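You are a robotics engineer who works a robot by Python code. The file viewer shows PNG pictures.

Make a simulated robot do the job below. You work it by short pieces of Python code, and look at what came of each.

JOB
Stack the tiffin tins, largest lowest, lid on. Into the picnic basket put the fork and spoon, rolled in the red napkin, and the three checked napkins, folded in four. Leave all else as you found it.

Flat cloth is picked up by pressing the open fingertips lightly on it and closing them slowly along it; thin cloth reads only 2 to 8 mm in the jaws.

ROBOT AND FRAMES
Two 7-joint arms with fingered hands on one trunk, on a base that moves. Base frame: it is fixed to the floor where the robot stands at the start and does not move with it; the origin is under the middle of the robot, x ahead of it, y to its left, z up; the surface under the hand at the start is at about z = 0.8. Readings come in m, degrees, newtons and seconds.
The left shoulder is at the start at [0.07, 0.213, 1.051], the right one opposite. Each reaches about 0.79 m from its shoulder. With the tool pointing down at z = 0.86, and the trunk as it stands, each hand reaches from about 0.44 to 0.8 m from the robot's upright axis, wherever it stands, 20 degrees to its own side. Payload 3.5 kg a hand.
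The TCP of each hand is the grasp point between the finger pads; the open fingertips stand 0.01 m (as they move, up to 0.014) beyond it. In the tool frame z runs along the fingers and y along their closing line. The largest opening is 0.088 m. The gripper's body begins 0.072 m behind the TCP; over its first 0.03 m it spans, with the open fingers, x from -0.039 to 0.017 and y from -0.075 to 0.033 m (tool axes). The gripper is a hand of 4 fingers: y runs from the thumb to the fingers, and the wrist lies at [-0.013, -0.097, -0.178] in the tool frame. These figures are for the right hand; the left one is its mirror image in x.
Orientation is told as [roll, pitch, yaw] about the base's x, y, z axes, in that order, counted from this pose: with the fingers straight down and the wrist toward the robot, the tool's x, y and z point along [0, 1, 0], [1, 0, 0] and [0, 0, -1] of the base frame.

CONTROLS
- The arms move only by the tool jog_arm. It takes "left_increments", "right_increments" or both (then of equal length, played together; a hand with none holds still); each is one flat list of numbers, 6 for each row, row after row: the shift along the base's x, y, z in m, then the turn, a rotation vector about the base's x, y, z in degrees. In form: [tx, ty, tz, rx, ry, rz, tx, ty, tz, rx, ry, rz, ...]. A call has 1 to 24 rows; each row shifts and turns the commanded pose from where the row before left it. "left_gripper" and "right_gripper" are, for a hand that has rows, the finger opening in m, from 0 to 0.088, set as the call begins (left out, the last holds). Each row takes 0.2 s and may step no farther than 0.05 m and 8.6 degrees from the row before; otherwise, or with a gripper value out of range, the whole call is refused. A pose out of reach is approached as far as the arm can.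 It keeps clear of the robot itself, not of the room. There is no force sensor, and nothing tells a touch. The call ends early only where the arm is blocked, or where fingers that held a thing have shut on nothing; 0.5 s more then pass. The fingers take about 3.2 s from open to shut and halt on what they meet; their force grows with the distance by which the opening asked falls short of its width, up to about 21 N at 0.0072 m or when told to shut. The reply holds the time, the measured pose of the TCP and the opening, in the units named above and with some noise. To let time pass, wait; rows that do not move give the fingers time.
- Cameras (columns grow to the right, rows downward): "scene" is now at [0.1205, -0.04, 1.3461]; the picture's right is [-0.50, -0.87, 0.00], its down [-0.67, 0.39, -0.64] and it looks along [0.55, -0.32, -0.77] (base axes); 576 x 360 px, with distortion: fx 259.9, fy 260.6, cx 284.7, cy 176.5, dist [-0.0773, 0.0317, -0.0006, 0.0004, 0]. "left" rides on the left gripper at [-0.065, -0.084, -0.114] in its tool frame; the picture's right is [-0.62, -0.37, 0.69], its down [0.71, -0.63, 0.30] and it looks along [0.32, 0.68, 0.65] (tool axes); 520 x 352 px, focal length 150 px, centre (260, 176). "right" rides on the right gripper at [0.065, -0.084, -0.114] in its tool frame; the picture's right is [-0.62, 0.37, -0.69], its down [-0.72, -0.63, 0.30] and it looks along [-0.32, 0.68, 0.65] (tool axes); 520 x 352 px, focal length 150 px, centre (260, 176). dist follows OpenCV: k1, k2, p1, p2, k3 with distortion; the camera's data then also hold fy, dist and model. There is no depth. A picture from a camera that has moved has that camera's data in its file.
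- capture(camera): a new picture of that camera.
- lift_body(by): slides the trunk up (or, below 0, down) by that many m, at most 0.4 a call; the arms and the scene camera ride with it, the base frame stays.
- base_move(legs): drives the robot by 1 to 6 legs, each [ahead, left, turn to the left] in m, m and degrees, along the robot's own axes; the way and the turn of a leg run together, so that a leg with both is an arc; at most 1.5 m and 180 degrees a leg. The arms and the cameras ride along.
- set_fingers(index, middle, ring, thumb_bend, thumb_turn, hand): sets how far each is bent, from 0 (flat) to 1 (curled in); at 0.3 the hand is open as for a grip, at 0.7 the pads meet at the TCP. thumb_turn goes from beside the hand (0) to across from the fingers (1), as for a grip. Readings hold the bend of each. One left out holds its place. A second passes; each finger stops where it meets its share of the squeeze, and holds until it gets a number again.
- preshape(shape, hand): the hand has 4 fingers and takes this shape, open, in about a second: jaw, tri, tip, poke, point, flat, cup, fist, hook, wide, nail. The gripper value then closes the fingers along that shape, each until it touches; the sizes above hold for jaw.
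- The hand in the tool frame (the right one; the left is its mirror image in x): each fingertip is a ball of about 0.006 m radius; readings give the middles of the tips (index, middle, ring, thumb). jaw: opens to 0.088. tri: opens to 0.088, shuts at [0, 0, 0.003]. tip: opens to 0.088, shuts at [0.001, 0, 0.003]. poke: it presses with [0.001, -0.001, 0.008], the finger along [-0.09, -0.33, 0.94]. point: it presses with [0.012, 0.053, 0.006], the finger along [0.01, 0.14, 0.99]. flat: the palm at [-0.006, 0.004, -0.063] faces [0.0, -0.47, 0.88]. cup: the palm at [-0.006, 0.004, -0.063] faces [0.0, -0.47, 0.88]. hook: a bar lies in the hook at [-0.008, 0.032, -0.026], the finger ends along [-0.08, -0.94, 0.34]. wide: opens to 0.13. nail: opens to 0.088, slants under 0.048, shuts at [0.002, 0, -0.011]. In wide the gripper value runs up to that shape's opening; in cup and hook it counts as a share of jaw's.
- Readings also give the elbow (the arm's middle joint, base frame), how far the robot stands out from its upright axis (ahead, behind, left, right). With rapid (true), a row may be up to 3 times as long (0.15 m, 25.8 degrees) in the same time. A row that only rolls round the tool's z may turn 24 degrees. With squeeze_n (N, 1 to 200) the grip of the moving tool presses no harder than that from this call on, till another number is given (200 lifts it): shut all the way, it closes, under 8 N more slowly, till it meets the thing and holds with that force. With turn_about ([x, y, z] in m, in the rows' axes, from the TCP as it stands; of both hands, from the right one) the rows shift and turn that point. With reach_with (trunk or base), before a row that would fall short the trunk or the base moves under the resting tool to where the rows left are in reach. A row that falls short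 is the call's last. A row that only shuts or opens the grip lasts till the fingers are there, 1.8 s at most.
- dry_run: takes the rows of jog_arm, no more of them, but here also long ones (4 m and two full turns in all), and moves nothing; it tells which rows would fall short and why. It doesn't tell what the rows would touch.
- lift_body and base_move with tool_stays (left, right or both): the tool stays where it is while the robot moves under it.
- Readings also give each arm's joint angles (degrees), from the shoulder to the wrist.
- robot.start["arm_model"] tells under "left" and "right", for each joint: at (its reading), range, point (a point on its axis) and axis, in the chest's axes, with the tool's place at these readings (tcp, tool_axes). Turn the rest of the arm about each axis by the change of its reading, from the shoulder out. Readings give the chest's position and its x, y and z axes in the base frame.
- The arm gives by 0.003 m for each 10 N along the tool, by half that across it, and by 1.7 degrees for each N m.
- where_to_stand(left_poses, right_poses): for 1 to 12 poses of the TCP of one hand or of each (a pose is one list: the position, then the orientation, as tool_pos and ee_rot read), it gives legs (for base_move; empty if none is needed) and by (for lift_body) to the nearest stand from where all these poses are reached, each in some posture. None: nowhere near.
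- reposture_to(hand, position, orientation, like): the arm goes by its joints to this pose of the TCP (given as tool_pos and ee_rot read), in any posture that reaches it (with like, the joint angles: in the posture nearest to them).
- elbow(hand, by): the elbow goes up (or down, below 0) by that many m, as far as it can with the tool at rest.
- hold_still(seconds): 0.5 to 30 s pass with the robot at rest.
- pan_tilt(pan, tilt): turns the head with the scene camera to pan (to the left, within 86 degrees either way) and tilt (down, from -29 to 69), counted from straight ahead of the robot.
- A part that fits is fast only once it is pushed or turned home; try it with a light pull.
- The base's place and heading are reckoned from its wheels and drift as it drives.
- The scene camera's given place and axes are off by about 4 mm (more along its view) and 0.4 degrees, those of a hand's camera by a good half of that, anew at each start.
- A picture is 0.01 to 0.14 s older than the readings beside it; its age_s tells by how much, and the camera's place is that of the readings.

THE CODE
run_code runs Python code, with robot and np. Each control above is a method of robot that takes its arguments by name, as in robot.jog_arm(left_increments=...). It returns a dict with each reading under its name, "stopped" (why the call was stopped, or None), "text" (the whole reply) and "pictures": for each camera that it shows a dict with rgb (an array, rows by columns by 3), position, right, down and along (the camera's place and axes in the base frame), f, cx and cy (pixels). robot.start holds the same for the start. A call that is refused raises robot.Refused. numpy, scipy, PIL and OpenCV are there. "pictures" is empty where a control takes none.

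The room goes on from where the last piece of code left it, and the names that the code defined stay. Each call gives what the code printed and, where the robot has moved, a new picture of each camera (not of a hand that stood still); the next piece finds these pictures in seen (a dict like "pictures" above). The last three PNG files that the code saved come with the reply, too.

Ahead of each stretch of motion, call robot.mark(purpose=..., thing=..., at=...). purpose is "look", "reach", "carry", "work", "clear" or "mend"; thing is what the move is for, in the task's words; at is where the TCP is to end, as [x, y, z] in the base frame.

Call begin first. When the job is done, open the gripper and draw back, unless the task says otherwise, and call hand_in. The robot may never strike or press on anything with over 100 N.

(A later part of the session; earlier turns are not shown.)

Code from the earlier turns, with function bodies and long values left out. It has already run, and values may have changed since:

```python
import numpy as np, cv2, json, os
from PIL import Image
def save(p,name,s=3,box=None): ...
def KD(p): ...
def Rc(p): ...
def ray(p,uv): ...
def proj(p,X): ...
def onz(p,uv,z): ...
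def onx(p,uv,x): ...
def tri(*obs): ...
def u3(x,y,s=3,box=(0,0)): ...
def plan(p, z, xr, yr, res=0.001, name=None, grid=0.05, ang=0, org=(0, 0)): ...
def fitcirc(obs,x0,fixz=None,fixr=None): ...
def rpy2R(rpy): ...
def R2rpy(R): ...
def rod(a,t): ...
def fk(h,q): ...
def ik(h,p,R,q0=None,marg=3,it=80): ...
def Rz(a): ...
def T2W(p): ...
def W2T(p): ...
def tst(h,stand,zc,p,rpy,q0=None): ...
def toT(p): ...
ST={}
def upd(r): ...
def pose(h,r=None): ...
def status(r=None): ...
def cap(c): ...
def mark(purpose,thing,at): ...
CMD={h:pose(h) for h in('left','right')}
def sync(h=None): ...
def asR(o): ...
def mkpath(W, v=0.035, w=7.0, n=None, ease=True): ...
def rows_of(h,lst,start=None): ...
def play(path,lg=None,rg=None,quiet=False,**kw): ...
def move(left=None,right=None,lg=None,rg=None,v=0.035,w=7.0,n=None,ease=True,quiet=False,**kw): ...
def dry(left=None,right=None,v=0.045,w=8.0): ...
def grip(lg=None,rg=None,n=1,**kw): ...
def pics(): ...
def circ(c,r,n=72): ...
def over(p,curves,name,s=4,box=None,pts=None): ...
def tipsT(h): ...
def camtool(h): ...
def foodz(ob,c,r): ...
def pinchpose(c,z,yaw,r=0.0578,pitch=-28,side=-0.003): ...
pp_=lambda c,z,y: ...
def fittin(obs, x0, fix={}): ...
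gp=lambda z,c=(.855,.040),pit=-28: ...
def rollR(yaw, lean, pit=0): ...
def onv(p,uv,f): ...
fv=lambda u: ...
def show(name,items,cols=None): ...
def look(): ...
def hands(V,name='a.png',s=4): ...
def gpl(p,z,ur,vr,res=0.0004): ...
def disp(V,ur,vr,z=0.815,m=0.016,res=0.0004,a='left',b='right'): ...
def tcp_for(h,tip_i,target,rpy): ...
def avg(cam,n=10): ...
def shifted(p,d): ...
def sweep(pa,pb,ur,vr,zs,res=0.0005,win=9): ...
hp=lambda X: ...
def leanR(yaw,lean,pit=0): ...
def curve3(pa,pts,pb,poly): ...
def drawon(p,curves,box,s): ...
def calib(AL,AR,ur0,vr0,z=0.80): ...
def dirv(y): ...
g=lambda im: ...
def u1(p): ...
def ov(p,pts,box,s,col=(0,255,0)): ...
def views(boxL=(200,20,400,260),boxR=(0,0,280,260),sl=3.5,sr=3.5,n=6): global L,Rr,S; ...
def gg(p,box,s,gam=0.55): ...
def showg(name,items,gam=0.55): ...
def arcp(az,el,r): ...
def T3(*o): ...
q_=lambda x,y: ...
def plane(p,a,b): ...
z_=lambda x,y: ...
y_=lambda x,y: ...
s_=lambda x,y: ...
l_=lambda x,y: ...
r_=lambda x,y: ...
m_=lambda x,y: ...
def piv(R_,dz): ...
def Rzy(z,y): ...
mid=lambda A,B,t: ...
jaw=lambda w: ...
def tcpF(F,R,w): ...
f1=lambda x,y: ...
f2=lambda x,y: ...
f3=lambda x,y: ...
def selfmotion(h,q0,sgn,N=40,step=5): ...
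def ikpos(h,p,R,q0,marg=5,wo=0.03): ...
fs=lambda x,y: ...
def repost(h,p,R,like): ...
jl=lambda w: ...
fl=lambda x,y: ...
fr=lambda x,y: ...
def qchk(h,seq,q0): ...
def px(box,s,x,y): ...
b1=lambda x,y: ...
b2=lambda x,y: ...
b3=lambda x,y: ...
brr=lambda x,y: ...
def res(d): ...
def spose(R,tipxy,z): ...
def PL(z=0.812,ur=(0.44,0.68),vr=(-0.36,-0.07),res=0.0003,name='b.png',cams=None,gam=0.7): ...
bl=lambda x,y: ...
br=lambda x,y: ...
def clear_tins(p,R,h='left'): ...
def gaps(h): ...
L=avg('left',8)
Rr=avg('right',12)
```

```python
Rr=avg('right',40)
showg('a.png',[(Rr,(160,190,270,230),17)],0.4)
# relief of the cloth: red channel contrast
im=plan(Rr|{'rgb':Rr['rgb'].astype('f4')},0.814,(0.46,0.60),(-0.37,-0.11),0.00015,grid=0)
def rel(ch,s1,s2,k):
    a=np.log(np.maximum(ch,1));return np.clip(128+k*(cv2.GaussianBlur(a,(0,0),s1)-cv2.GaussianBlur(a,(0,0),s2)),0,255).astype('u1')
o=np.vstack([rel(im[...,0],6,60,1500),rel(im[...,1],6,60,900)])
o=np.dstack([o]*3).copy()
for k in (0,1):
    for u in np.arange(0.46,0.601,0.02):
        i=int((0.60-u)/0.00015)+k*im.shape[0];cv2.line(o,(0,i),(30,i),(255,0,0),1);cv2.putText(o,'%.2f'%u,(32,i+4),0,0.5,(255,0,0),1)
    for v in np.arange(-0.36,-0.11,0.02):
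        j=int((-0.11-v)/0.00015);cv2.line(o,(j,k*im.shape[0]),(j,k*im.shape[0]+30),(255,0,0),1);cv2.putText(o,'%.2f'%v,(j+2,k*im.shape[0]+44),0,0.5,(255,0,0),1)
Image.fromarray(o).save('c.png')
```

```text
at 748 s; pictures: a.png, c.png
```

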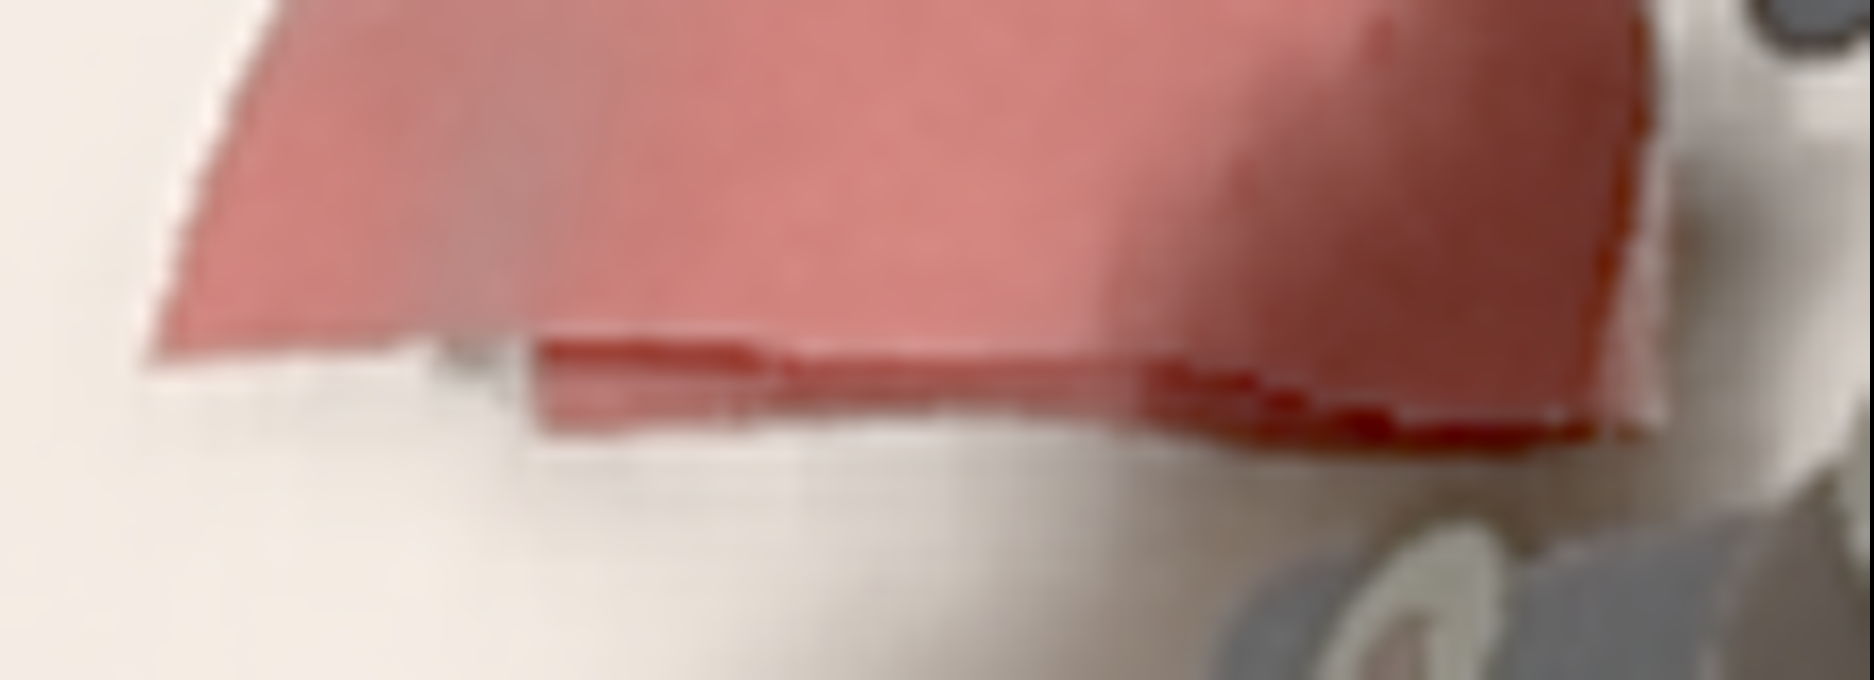

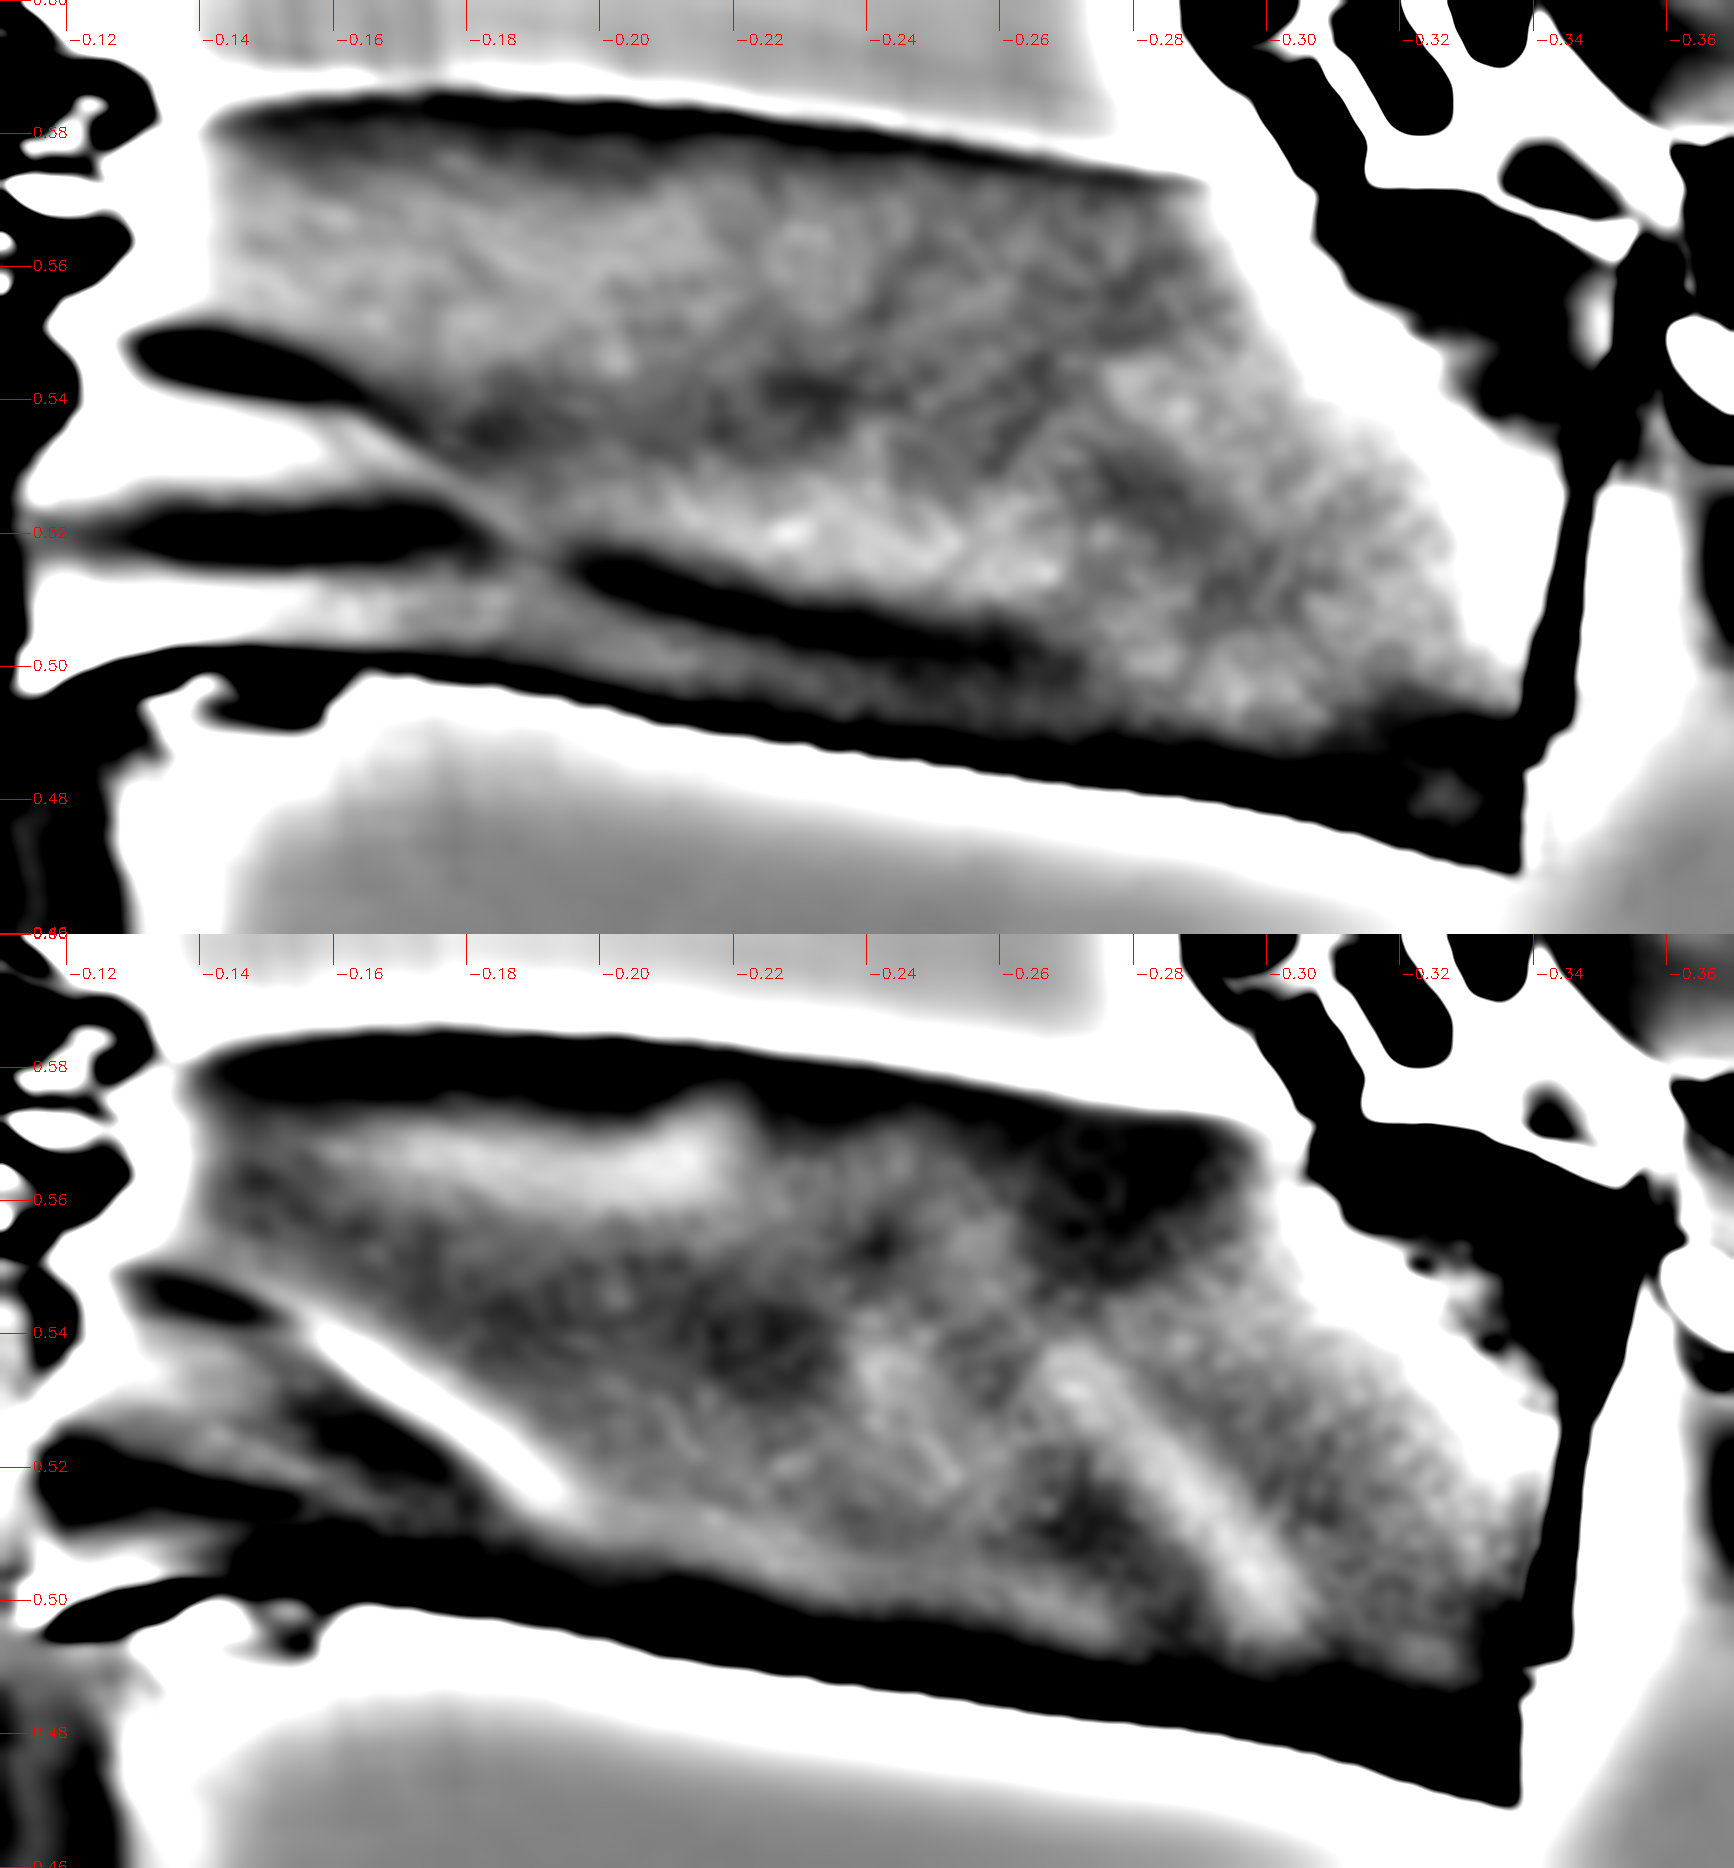

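```python
mark('reach','red napkin',[0.55,-0.34,0.811])
tt=np.array(ST['right_fingertips']);print(tt.round(4))
Rq=leanR(-6,0,1.5)
thR=np.array([0.519,-0.337,0.8108])
Q1=thR-Rq@tt[3]
print(Q1,(Q1+(Rq@tt.T).T).round(4))
qchk('right',[(Q1,Rq)],ST['right_joint angles'])
move(right=[(Q1+np.array([0,-0.002,0.024]),leanR(4,-5,3)),(Q1+np.array([0,0,0.014]),Rq),(Q1+np.array([0,0,0.005]),Rq)],v=0.02)
print(tipsT('right').round(4))
L0=L;L=avg('left',8); Rr=avg('right',12)
showg('a.png',[(Rr,(150,120,310,290),5.5),(L,(360,0,520,170),5.5)],0.45)
PL(z=0.81,ur=(0.46,0.60),vr=(-0.37,-0.23),res=0.00015,cams=[Rr])
```

```text
[[ 0.0047  0.0302  0.0033]
 [-0.009   0.0309  0.0024]
 [-0.0229  0.0301  0.0006]
 [-0.0001 -0.0324  0.0037]]
[ 0.5513 -0.3403  0.8137] [[ 0.5817 -0.3388  0.8096]
 [ 0.581  -0.3525  0.8104]
 [ 0.5788 -0.3662  0.8123]
 [ 0.519  -0.337   0.8108]]
[110.   7.  32. 107.  38.  29.  10.] 0.0001 [ 0.41 -0.46  1.25]
right rows 11 at [ 0.5516 -0.3408  0.8184] [-0.1  1.6 -5.6] w 0.0479 err [ 0.3 -0.5 -0.3] 0.4 t 750.7
[[ 0.582  -0.3391  0.8142]
 [ 0.5814 -0.3528  0.8152]
 [ 0.5793 -0.3665  0.817 ]
 [ 0.5192 -0.3377  0.8156]]
at 751 s; pictures: scene, right, a.png, b.png
```

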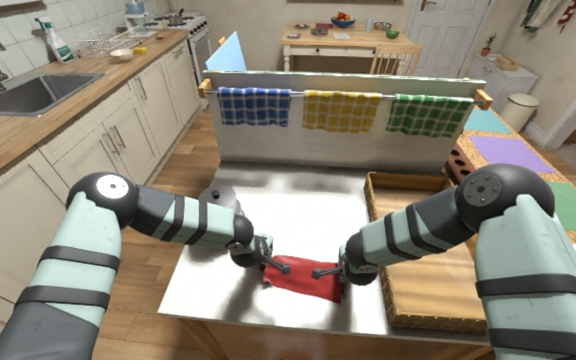

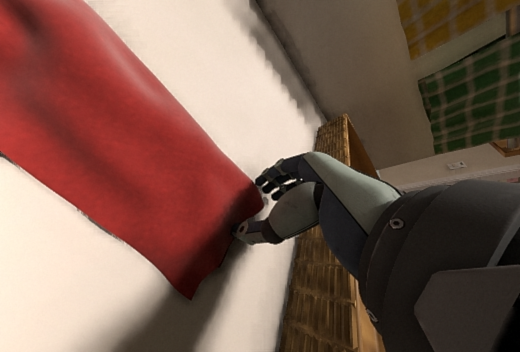

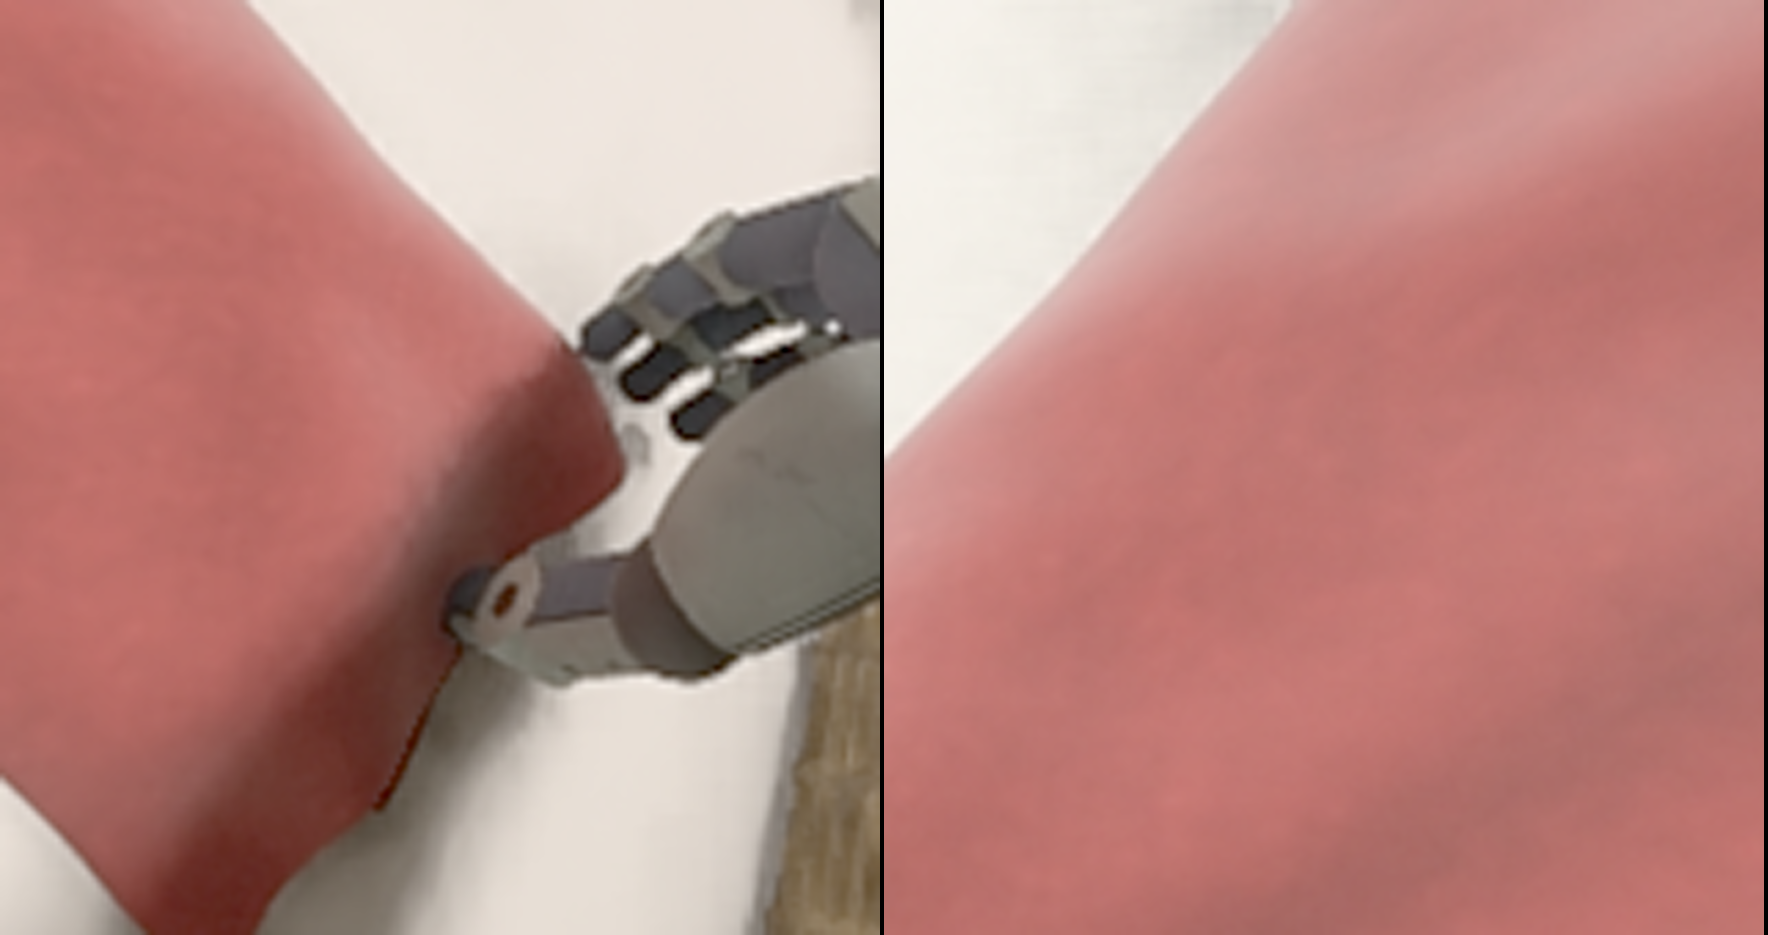

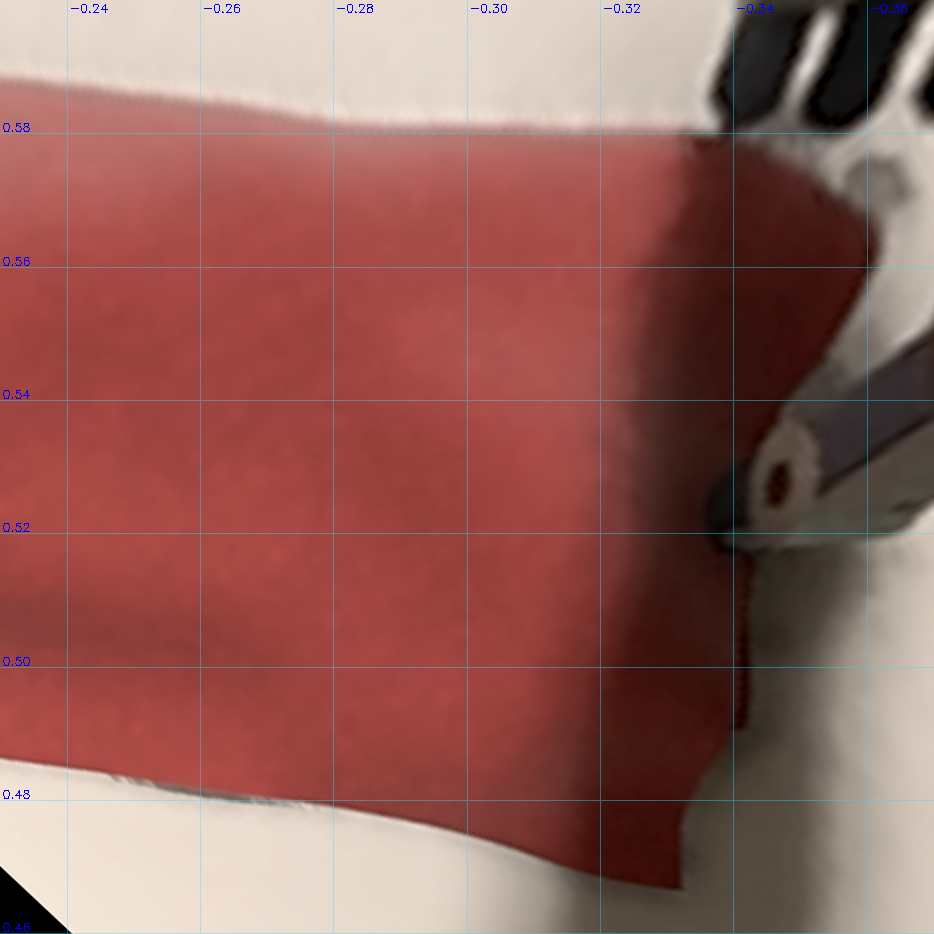

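```python
R_prev=Rr
Q1=Q1+np.array([0,0.0048,0])
Rq=leanR(-6,0,2.5);thR=np.array([0.519,-0.3322,0.8108]);Q1=thR-Rq@tt[3]
move(right=[(Q1+np.array([0,-0.003,0.010]),Rq),(Q1+np.array([0,0,0.009]),Rq),(Q1+np.array([0,0,0.002]),Rq)],n=5)
print(tipsT('right').round(4))
L0=L;L=avg('left',8); Rr=avg('right',12)
showg('a.png',[(R_prev,(150,120,310,290),5.5),(Rr,(150,120,310,290),5.5)],0.42)
showg('c.png',[(L0,(240,0,520,300),3.2),(L,(240,0,520,300),3.2)],0.6)
```

```text
right rows 5 at [ 0.5512 -0.3351  0.8146] [-0.3  2.6 -6. ] w 0.0479 err [-0.2  0.4 -0.5] 0.3 t 752.0
[[ 0.5815 -0.3336  0.8099]
 [ 0.5808 -0.3473  0.8108]
 [ 0.5786 -0.361   0.8128]
 [ 0.5188 -0.3318  0.8124]]
at 752 s; pictures: scene, right, a.png, c.png
```

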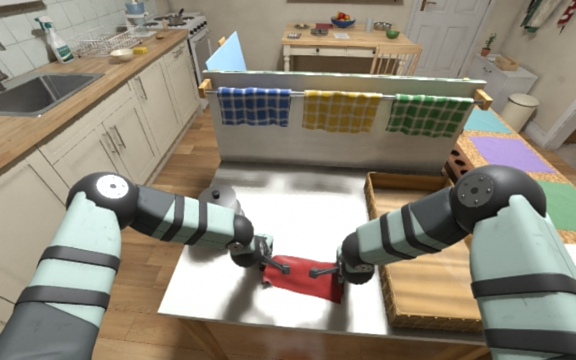

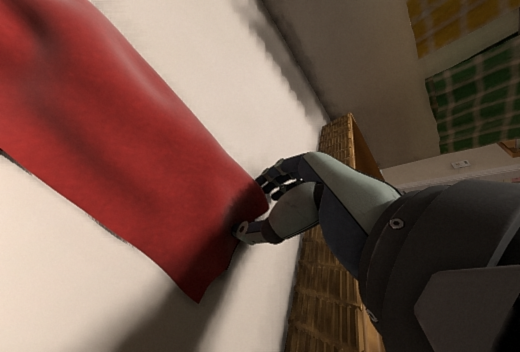

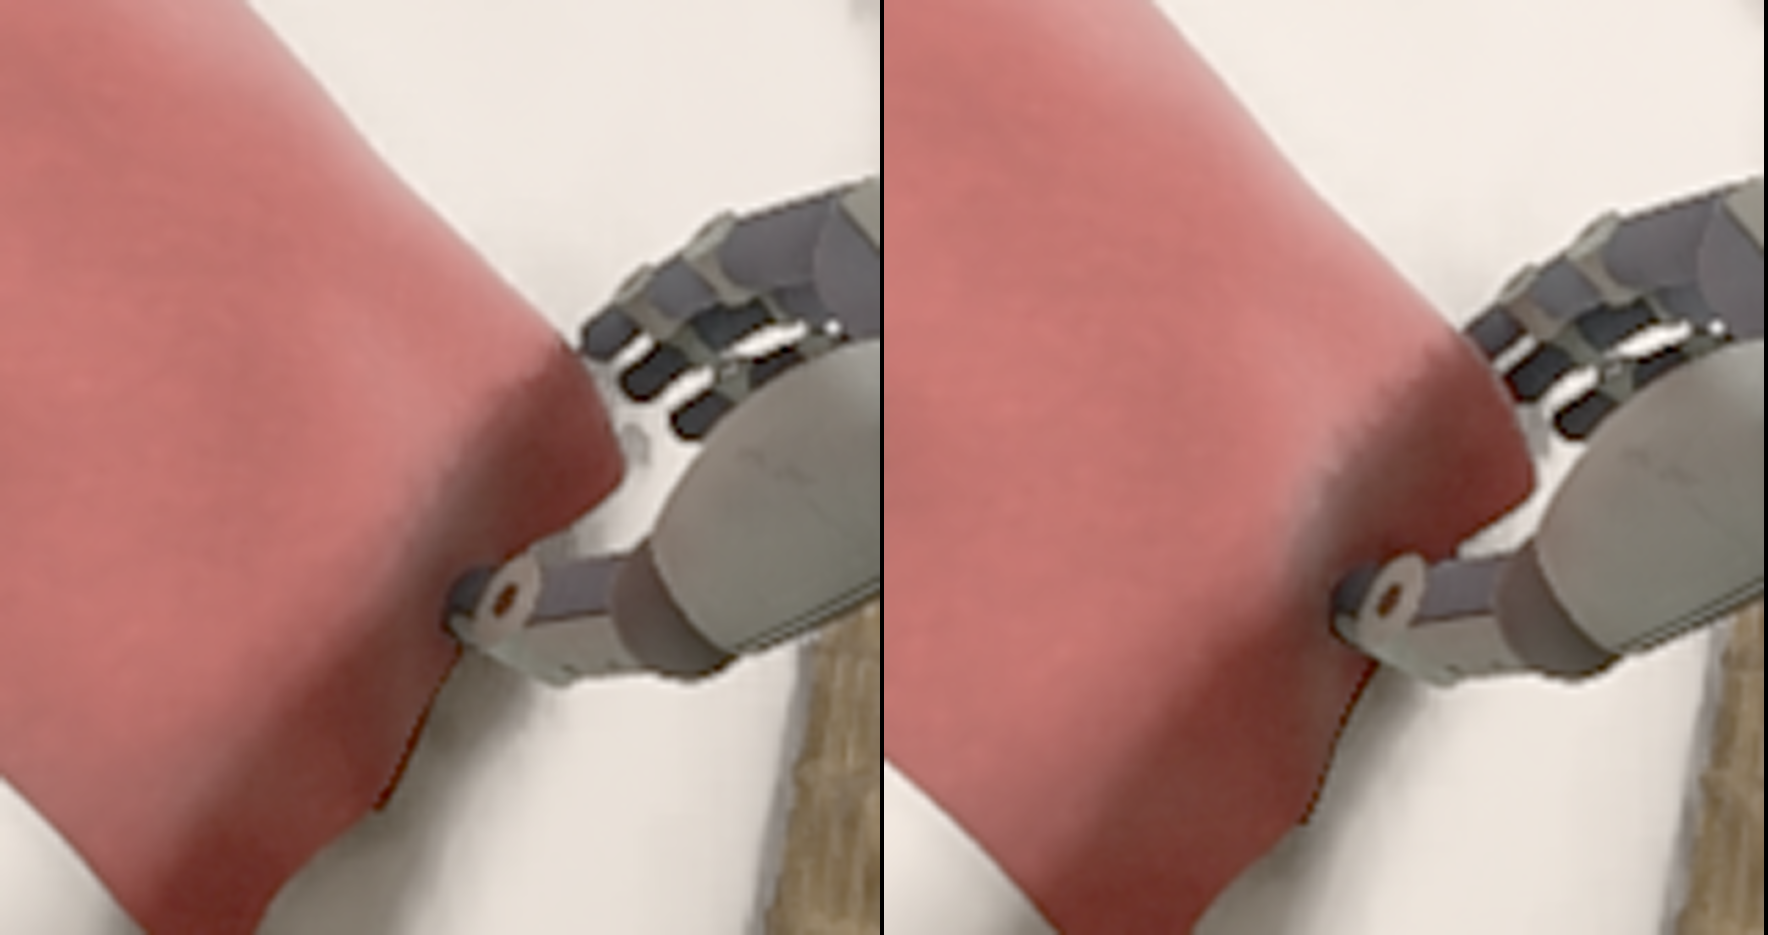

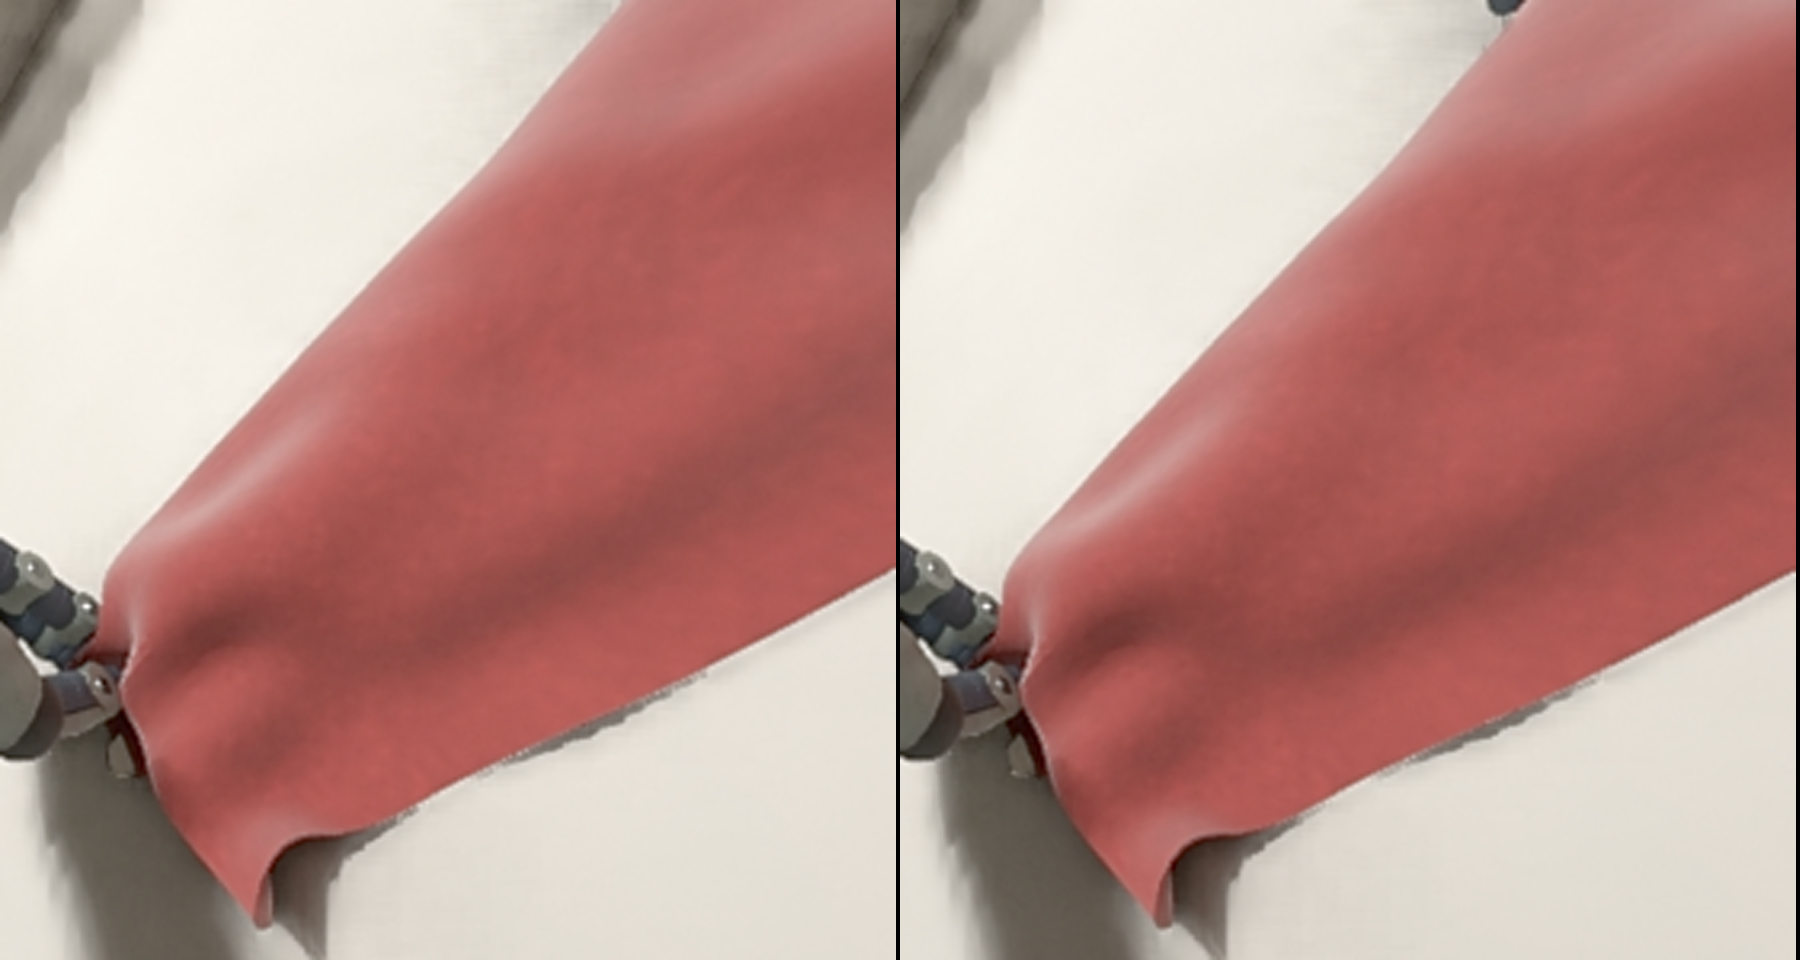

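```python
mark('work','red napkin',[0.533,-0.334,0.812])
thR=np.array([0.519,-0.3322,0.8097]);Q1=thR-Rq@tt[3]
move(right=[(Q1,Rq)],n=2)
print(tipsT('right').round(4))
Q2=thR-Rq@jaw(0.014)[3]
move(right=[(Q2,Rq)],rg=0.0,n=6,ease=False,squeeze_n=10)
print(tipsT('right').round(4))
grip(rg=0.0,squeeze_n=10)
print(tipsT('right').round(4)); print(gaps('right'),gaps('left'))
L0=L;R_prev=Rr;L=avg('left',8); Rr=avg('right',12)
showg('a.png',[(R_prev,(150,120,310,290),5.5),(Rr,(150,120,310,290),5.5)],0.42)
PL()
```

```text
right rows 2 at [ 0.5511 -0.335   0.8121] [-0.3  2.6 -6. ] w 0.0479 err [-0.2  0.5  0.1] 0.3 t 752.7
[[ 0.5815 -0.3335  0.8074]
 [ 0.5808 -0.3472  0.8083]
 [ 0.5786 -0.3609  0.8103]
 [ 0.5188 -0.3317  0.8099]]
right rows 6 at [ 0.5327 -0.3337  0.8116] [-0.3  2.6 -6. ] w 0.0112 err [-0.3 -0.1 -0.5] 0.3 t 754.3
[[ 0.5474 -0.3308  0.808 ]
 [ 0.541  -0.3442  0.808 ]
 [ 0.5394 -0.3576  0.811 ]
 [ 0.5194 -0.3315  0.8093]]
right rows 1 at [ 0.5331 -0.3336  0.8122] [-0.3  2.6 -6. ] w 0.0 err [0.1 0.1 0.1] 0.3 t 755.0
[[ 0.5378 -0.3281  0.8084]
 [ 0.5339 -0.3423  0.8072]
 [ 0.5294 -0.3576  0.8112]
 [ 0.5265 -0.3325  0.8087]]
(array([0.0002, 0.0004, 0.0134]), array([[ 0.006 ,  0.0043,  0.0036],
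       [-0.0086,  0.0019,  0.005 ],
       [-0.0243, -0.0011,  0.0012],
       [ 0.0004, -0.0065,  0.0038]])) (array([0.0021, 0.0034, 0.0126]), array([[-0.0064,  0.0008,  0.0029],
       [ 0.0079,  0.0018,  0.0044],
       [ 0.0231, -0.002 , -0.0007],
       [ 0.0005, -0.0114,  0.0015]]))
at 755 s; pictures: scene, right, a.png, b.png
```

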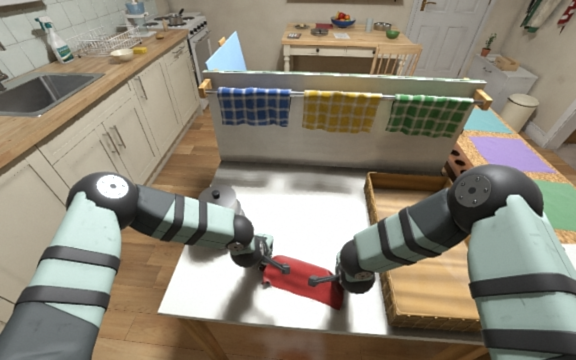

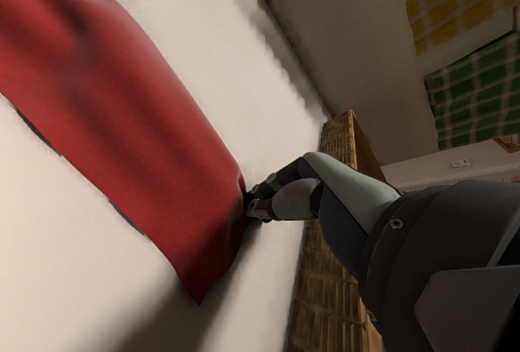

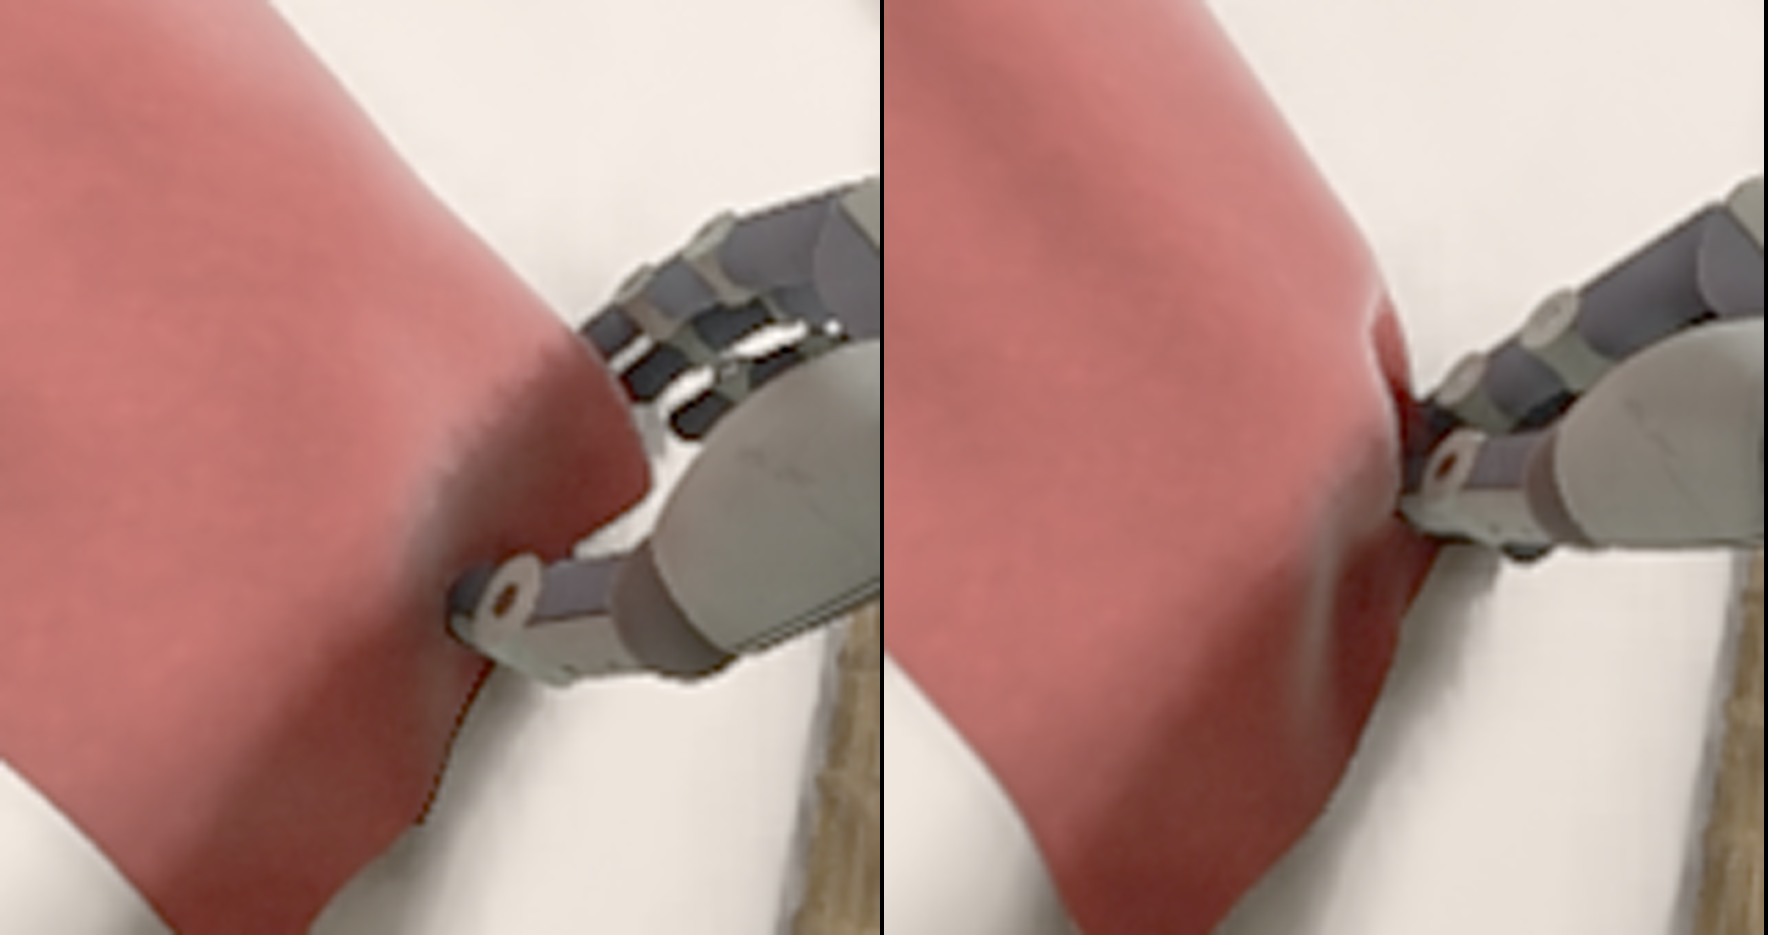

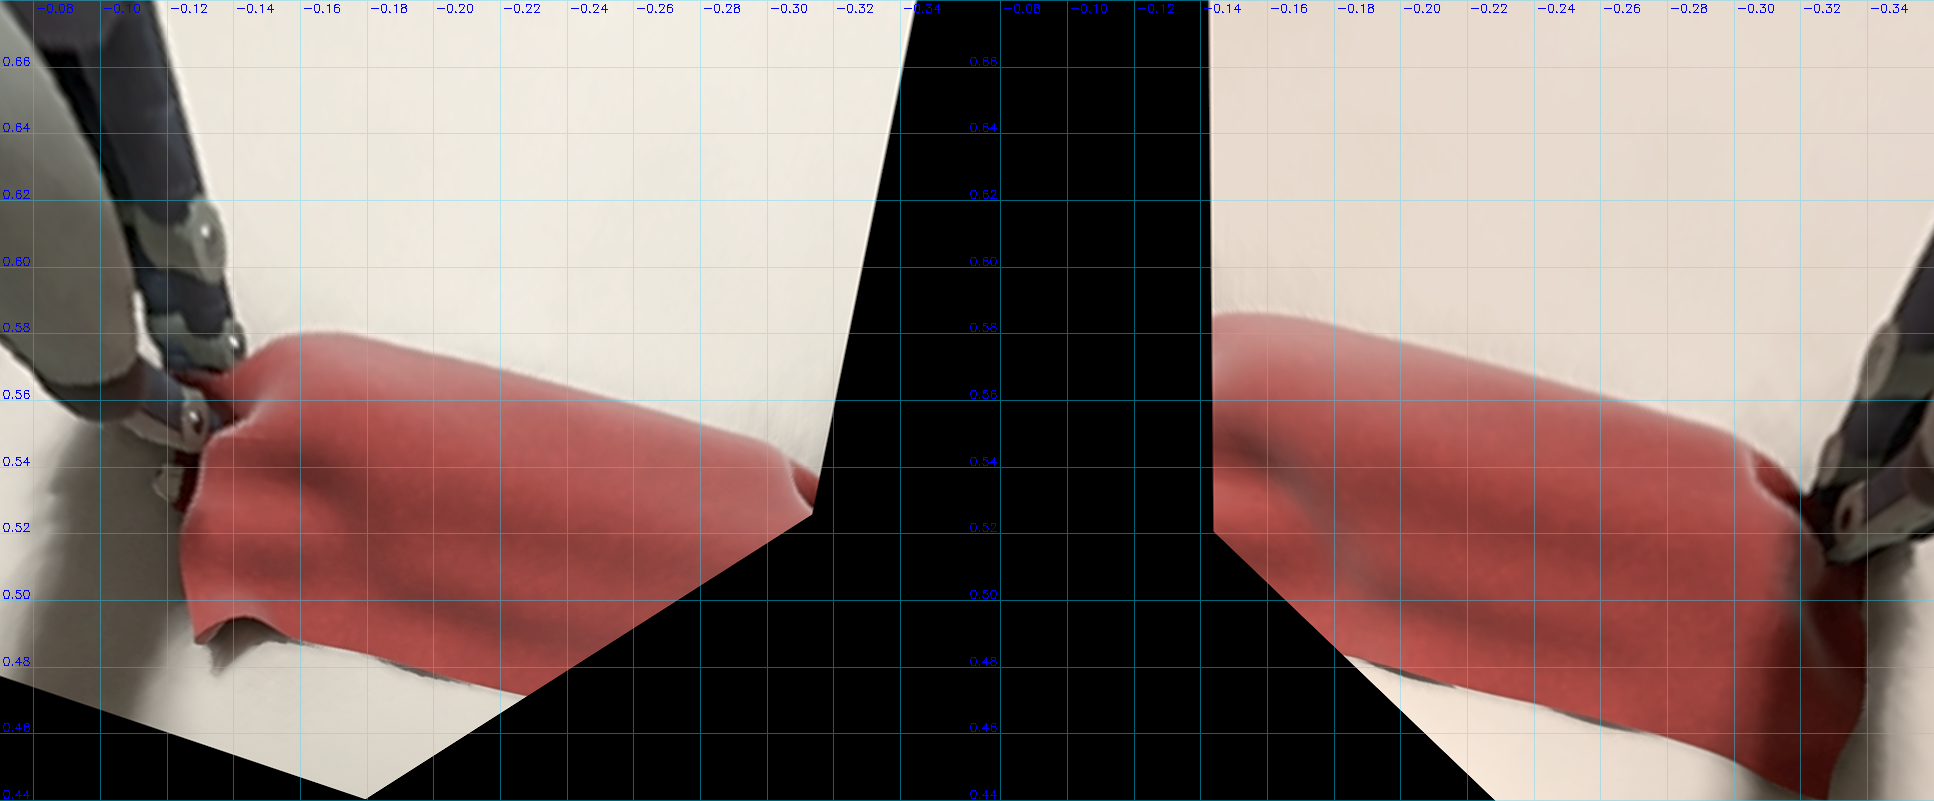

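```python
Rr=avg('right',24);S=avg('scene',10)
showg('a.png',[(Rr,(205,160,295,260),10),(S,(305,255,375,320),13)],0.38)
```

```text
at 755 s; pictures: a.png
```

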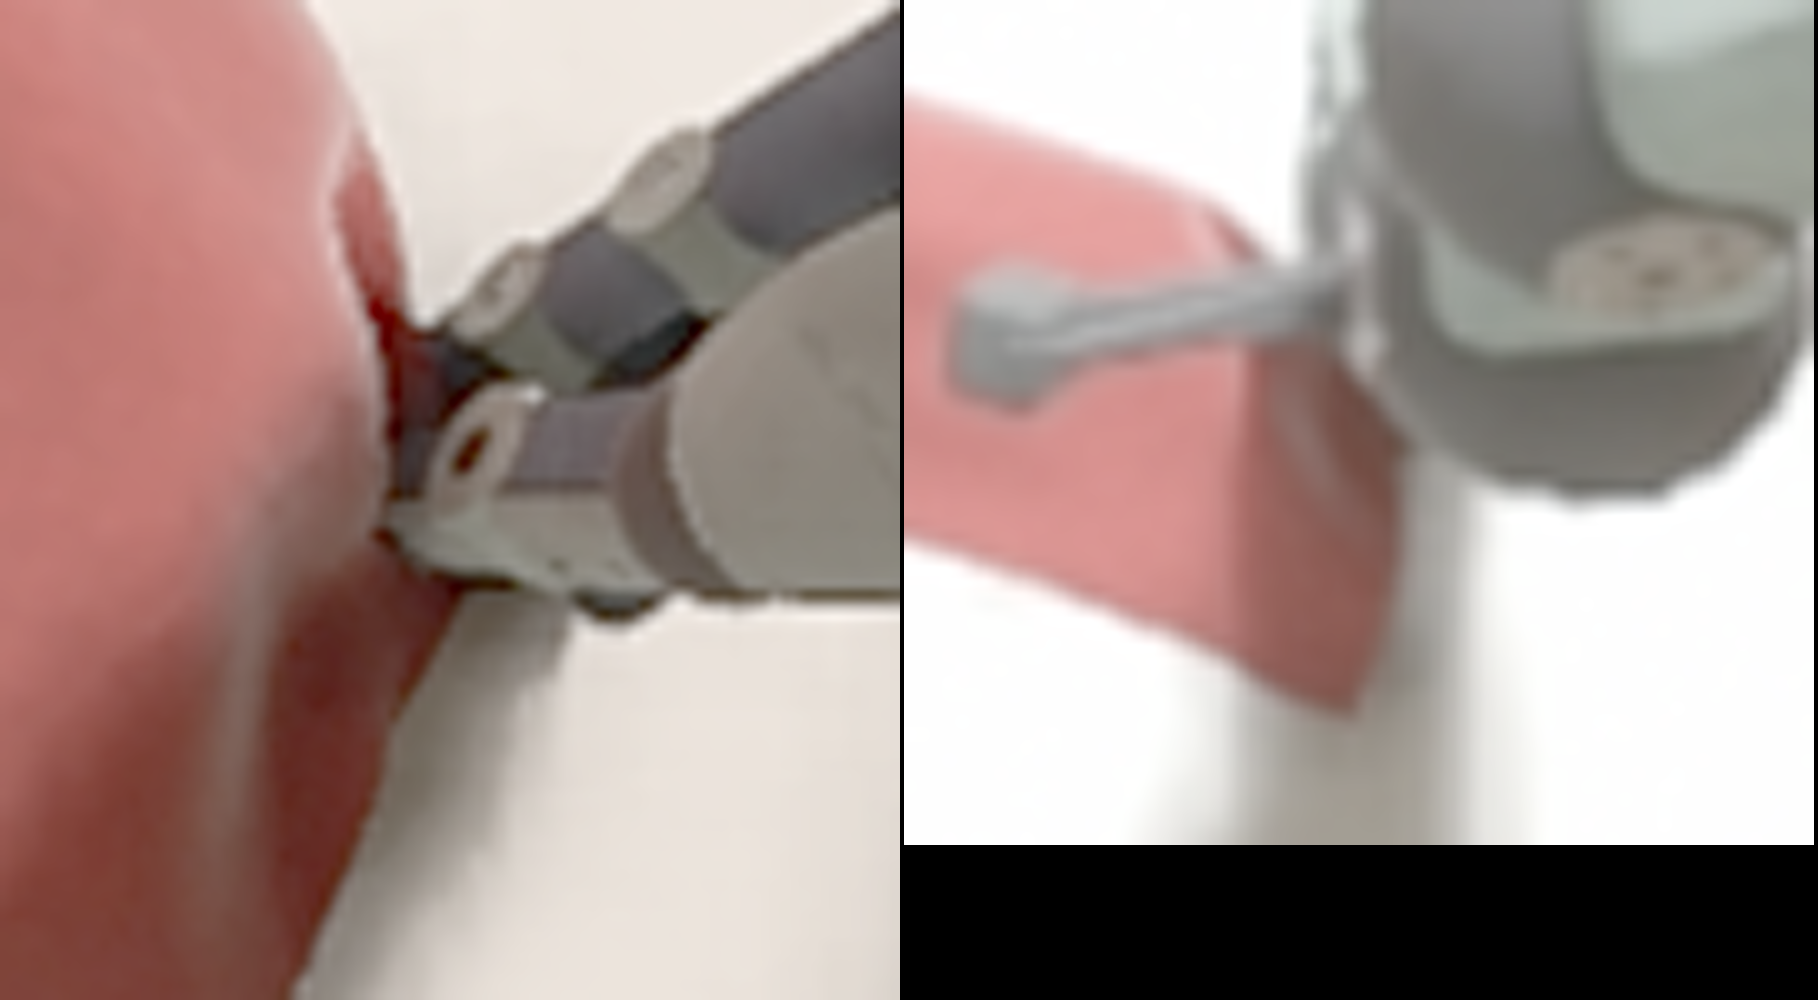

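```python
mark('mend','red napkin',[0.533,-0.338,0.826])
p,R=CMD['right']
move(right=[(p+np.array([0,-0.001,0.014]),R)],n=3)
L0=L;R_prev=Rr;L=avg('left',8); Rr=avg('right',16)
print(gaps('right'))
showg('a.png',[(Rr,(140,120,310,320),5)],0.42)
PL(z=0.81,ur=(0.43,0.60),vr=(-0.37,-0.23),res=0.00017,cams=[Rr])
```

```text
right rows 3 at [ 0.5325 -0.3345  0.8256] [-0.3  2.6 -6. ] w 0.0 err [-0.5  0.2 -0.5] 0.3 t 756.2
(array([-0.    , -0.001 ,  0.0112]), array([[ 0.0033,  0.0058,  0.0037],
       [-0.0107,  0.0011,  0.0043],
       [-0.0243, -0.0011,  0.0012],
       [-0.0016, -0.0051,  0.0041]]))
at 757 s; pictures: scene, right, a.png, b.png
```

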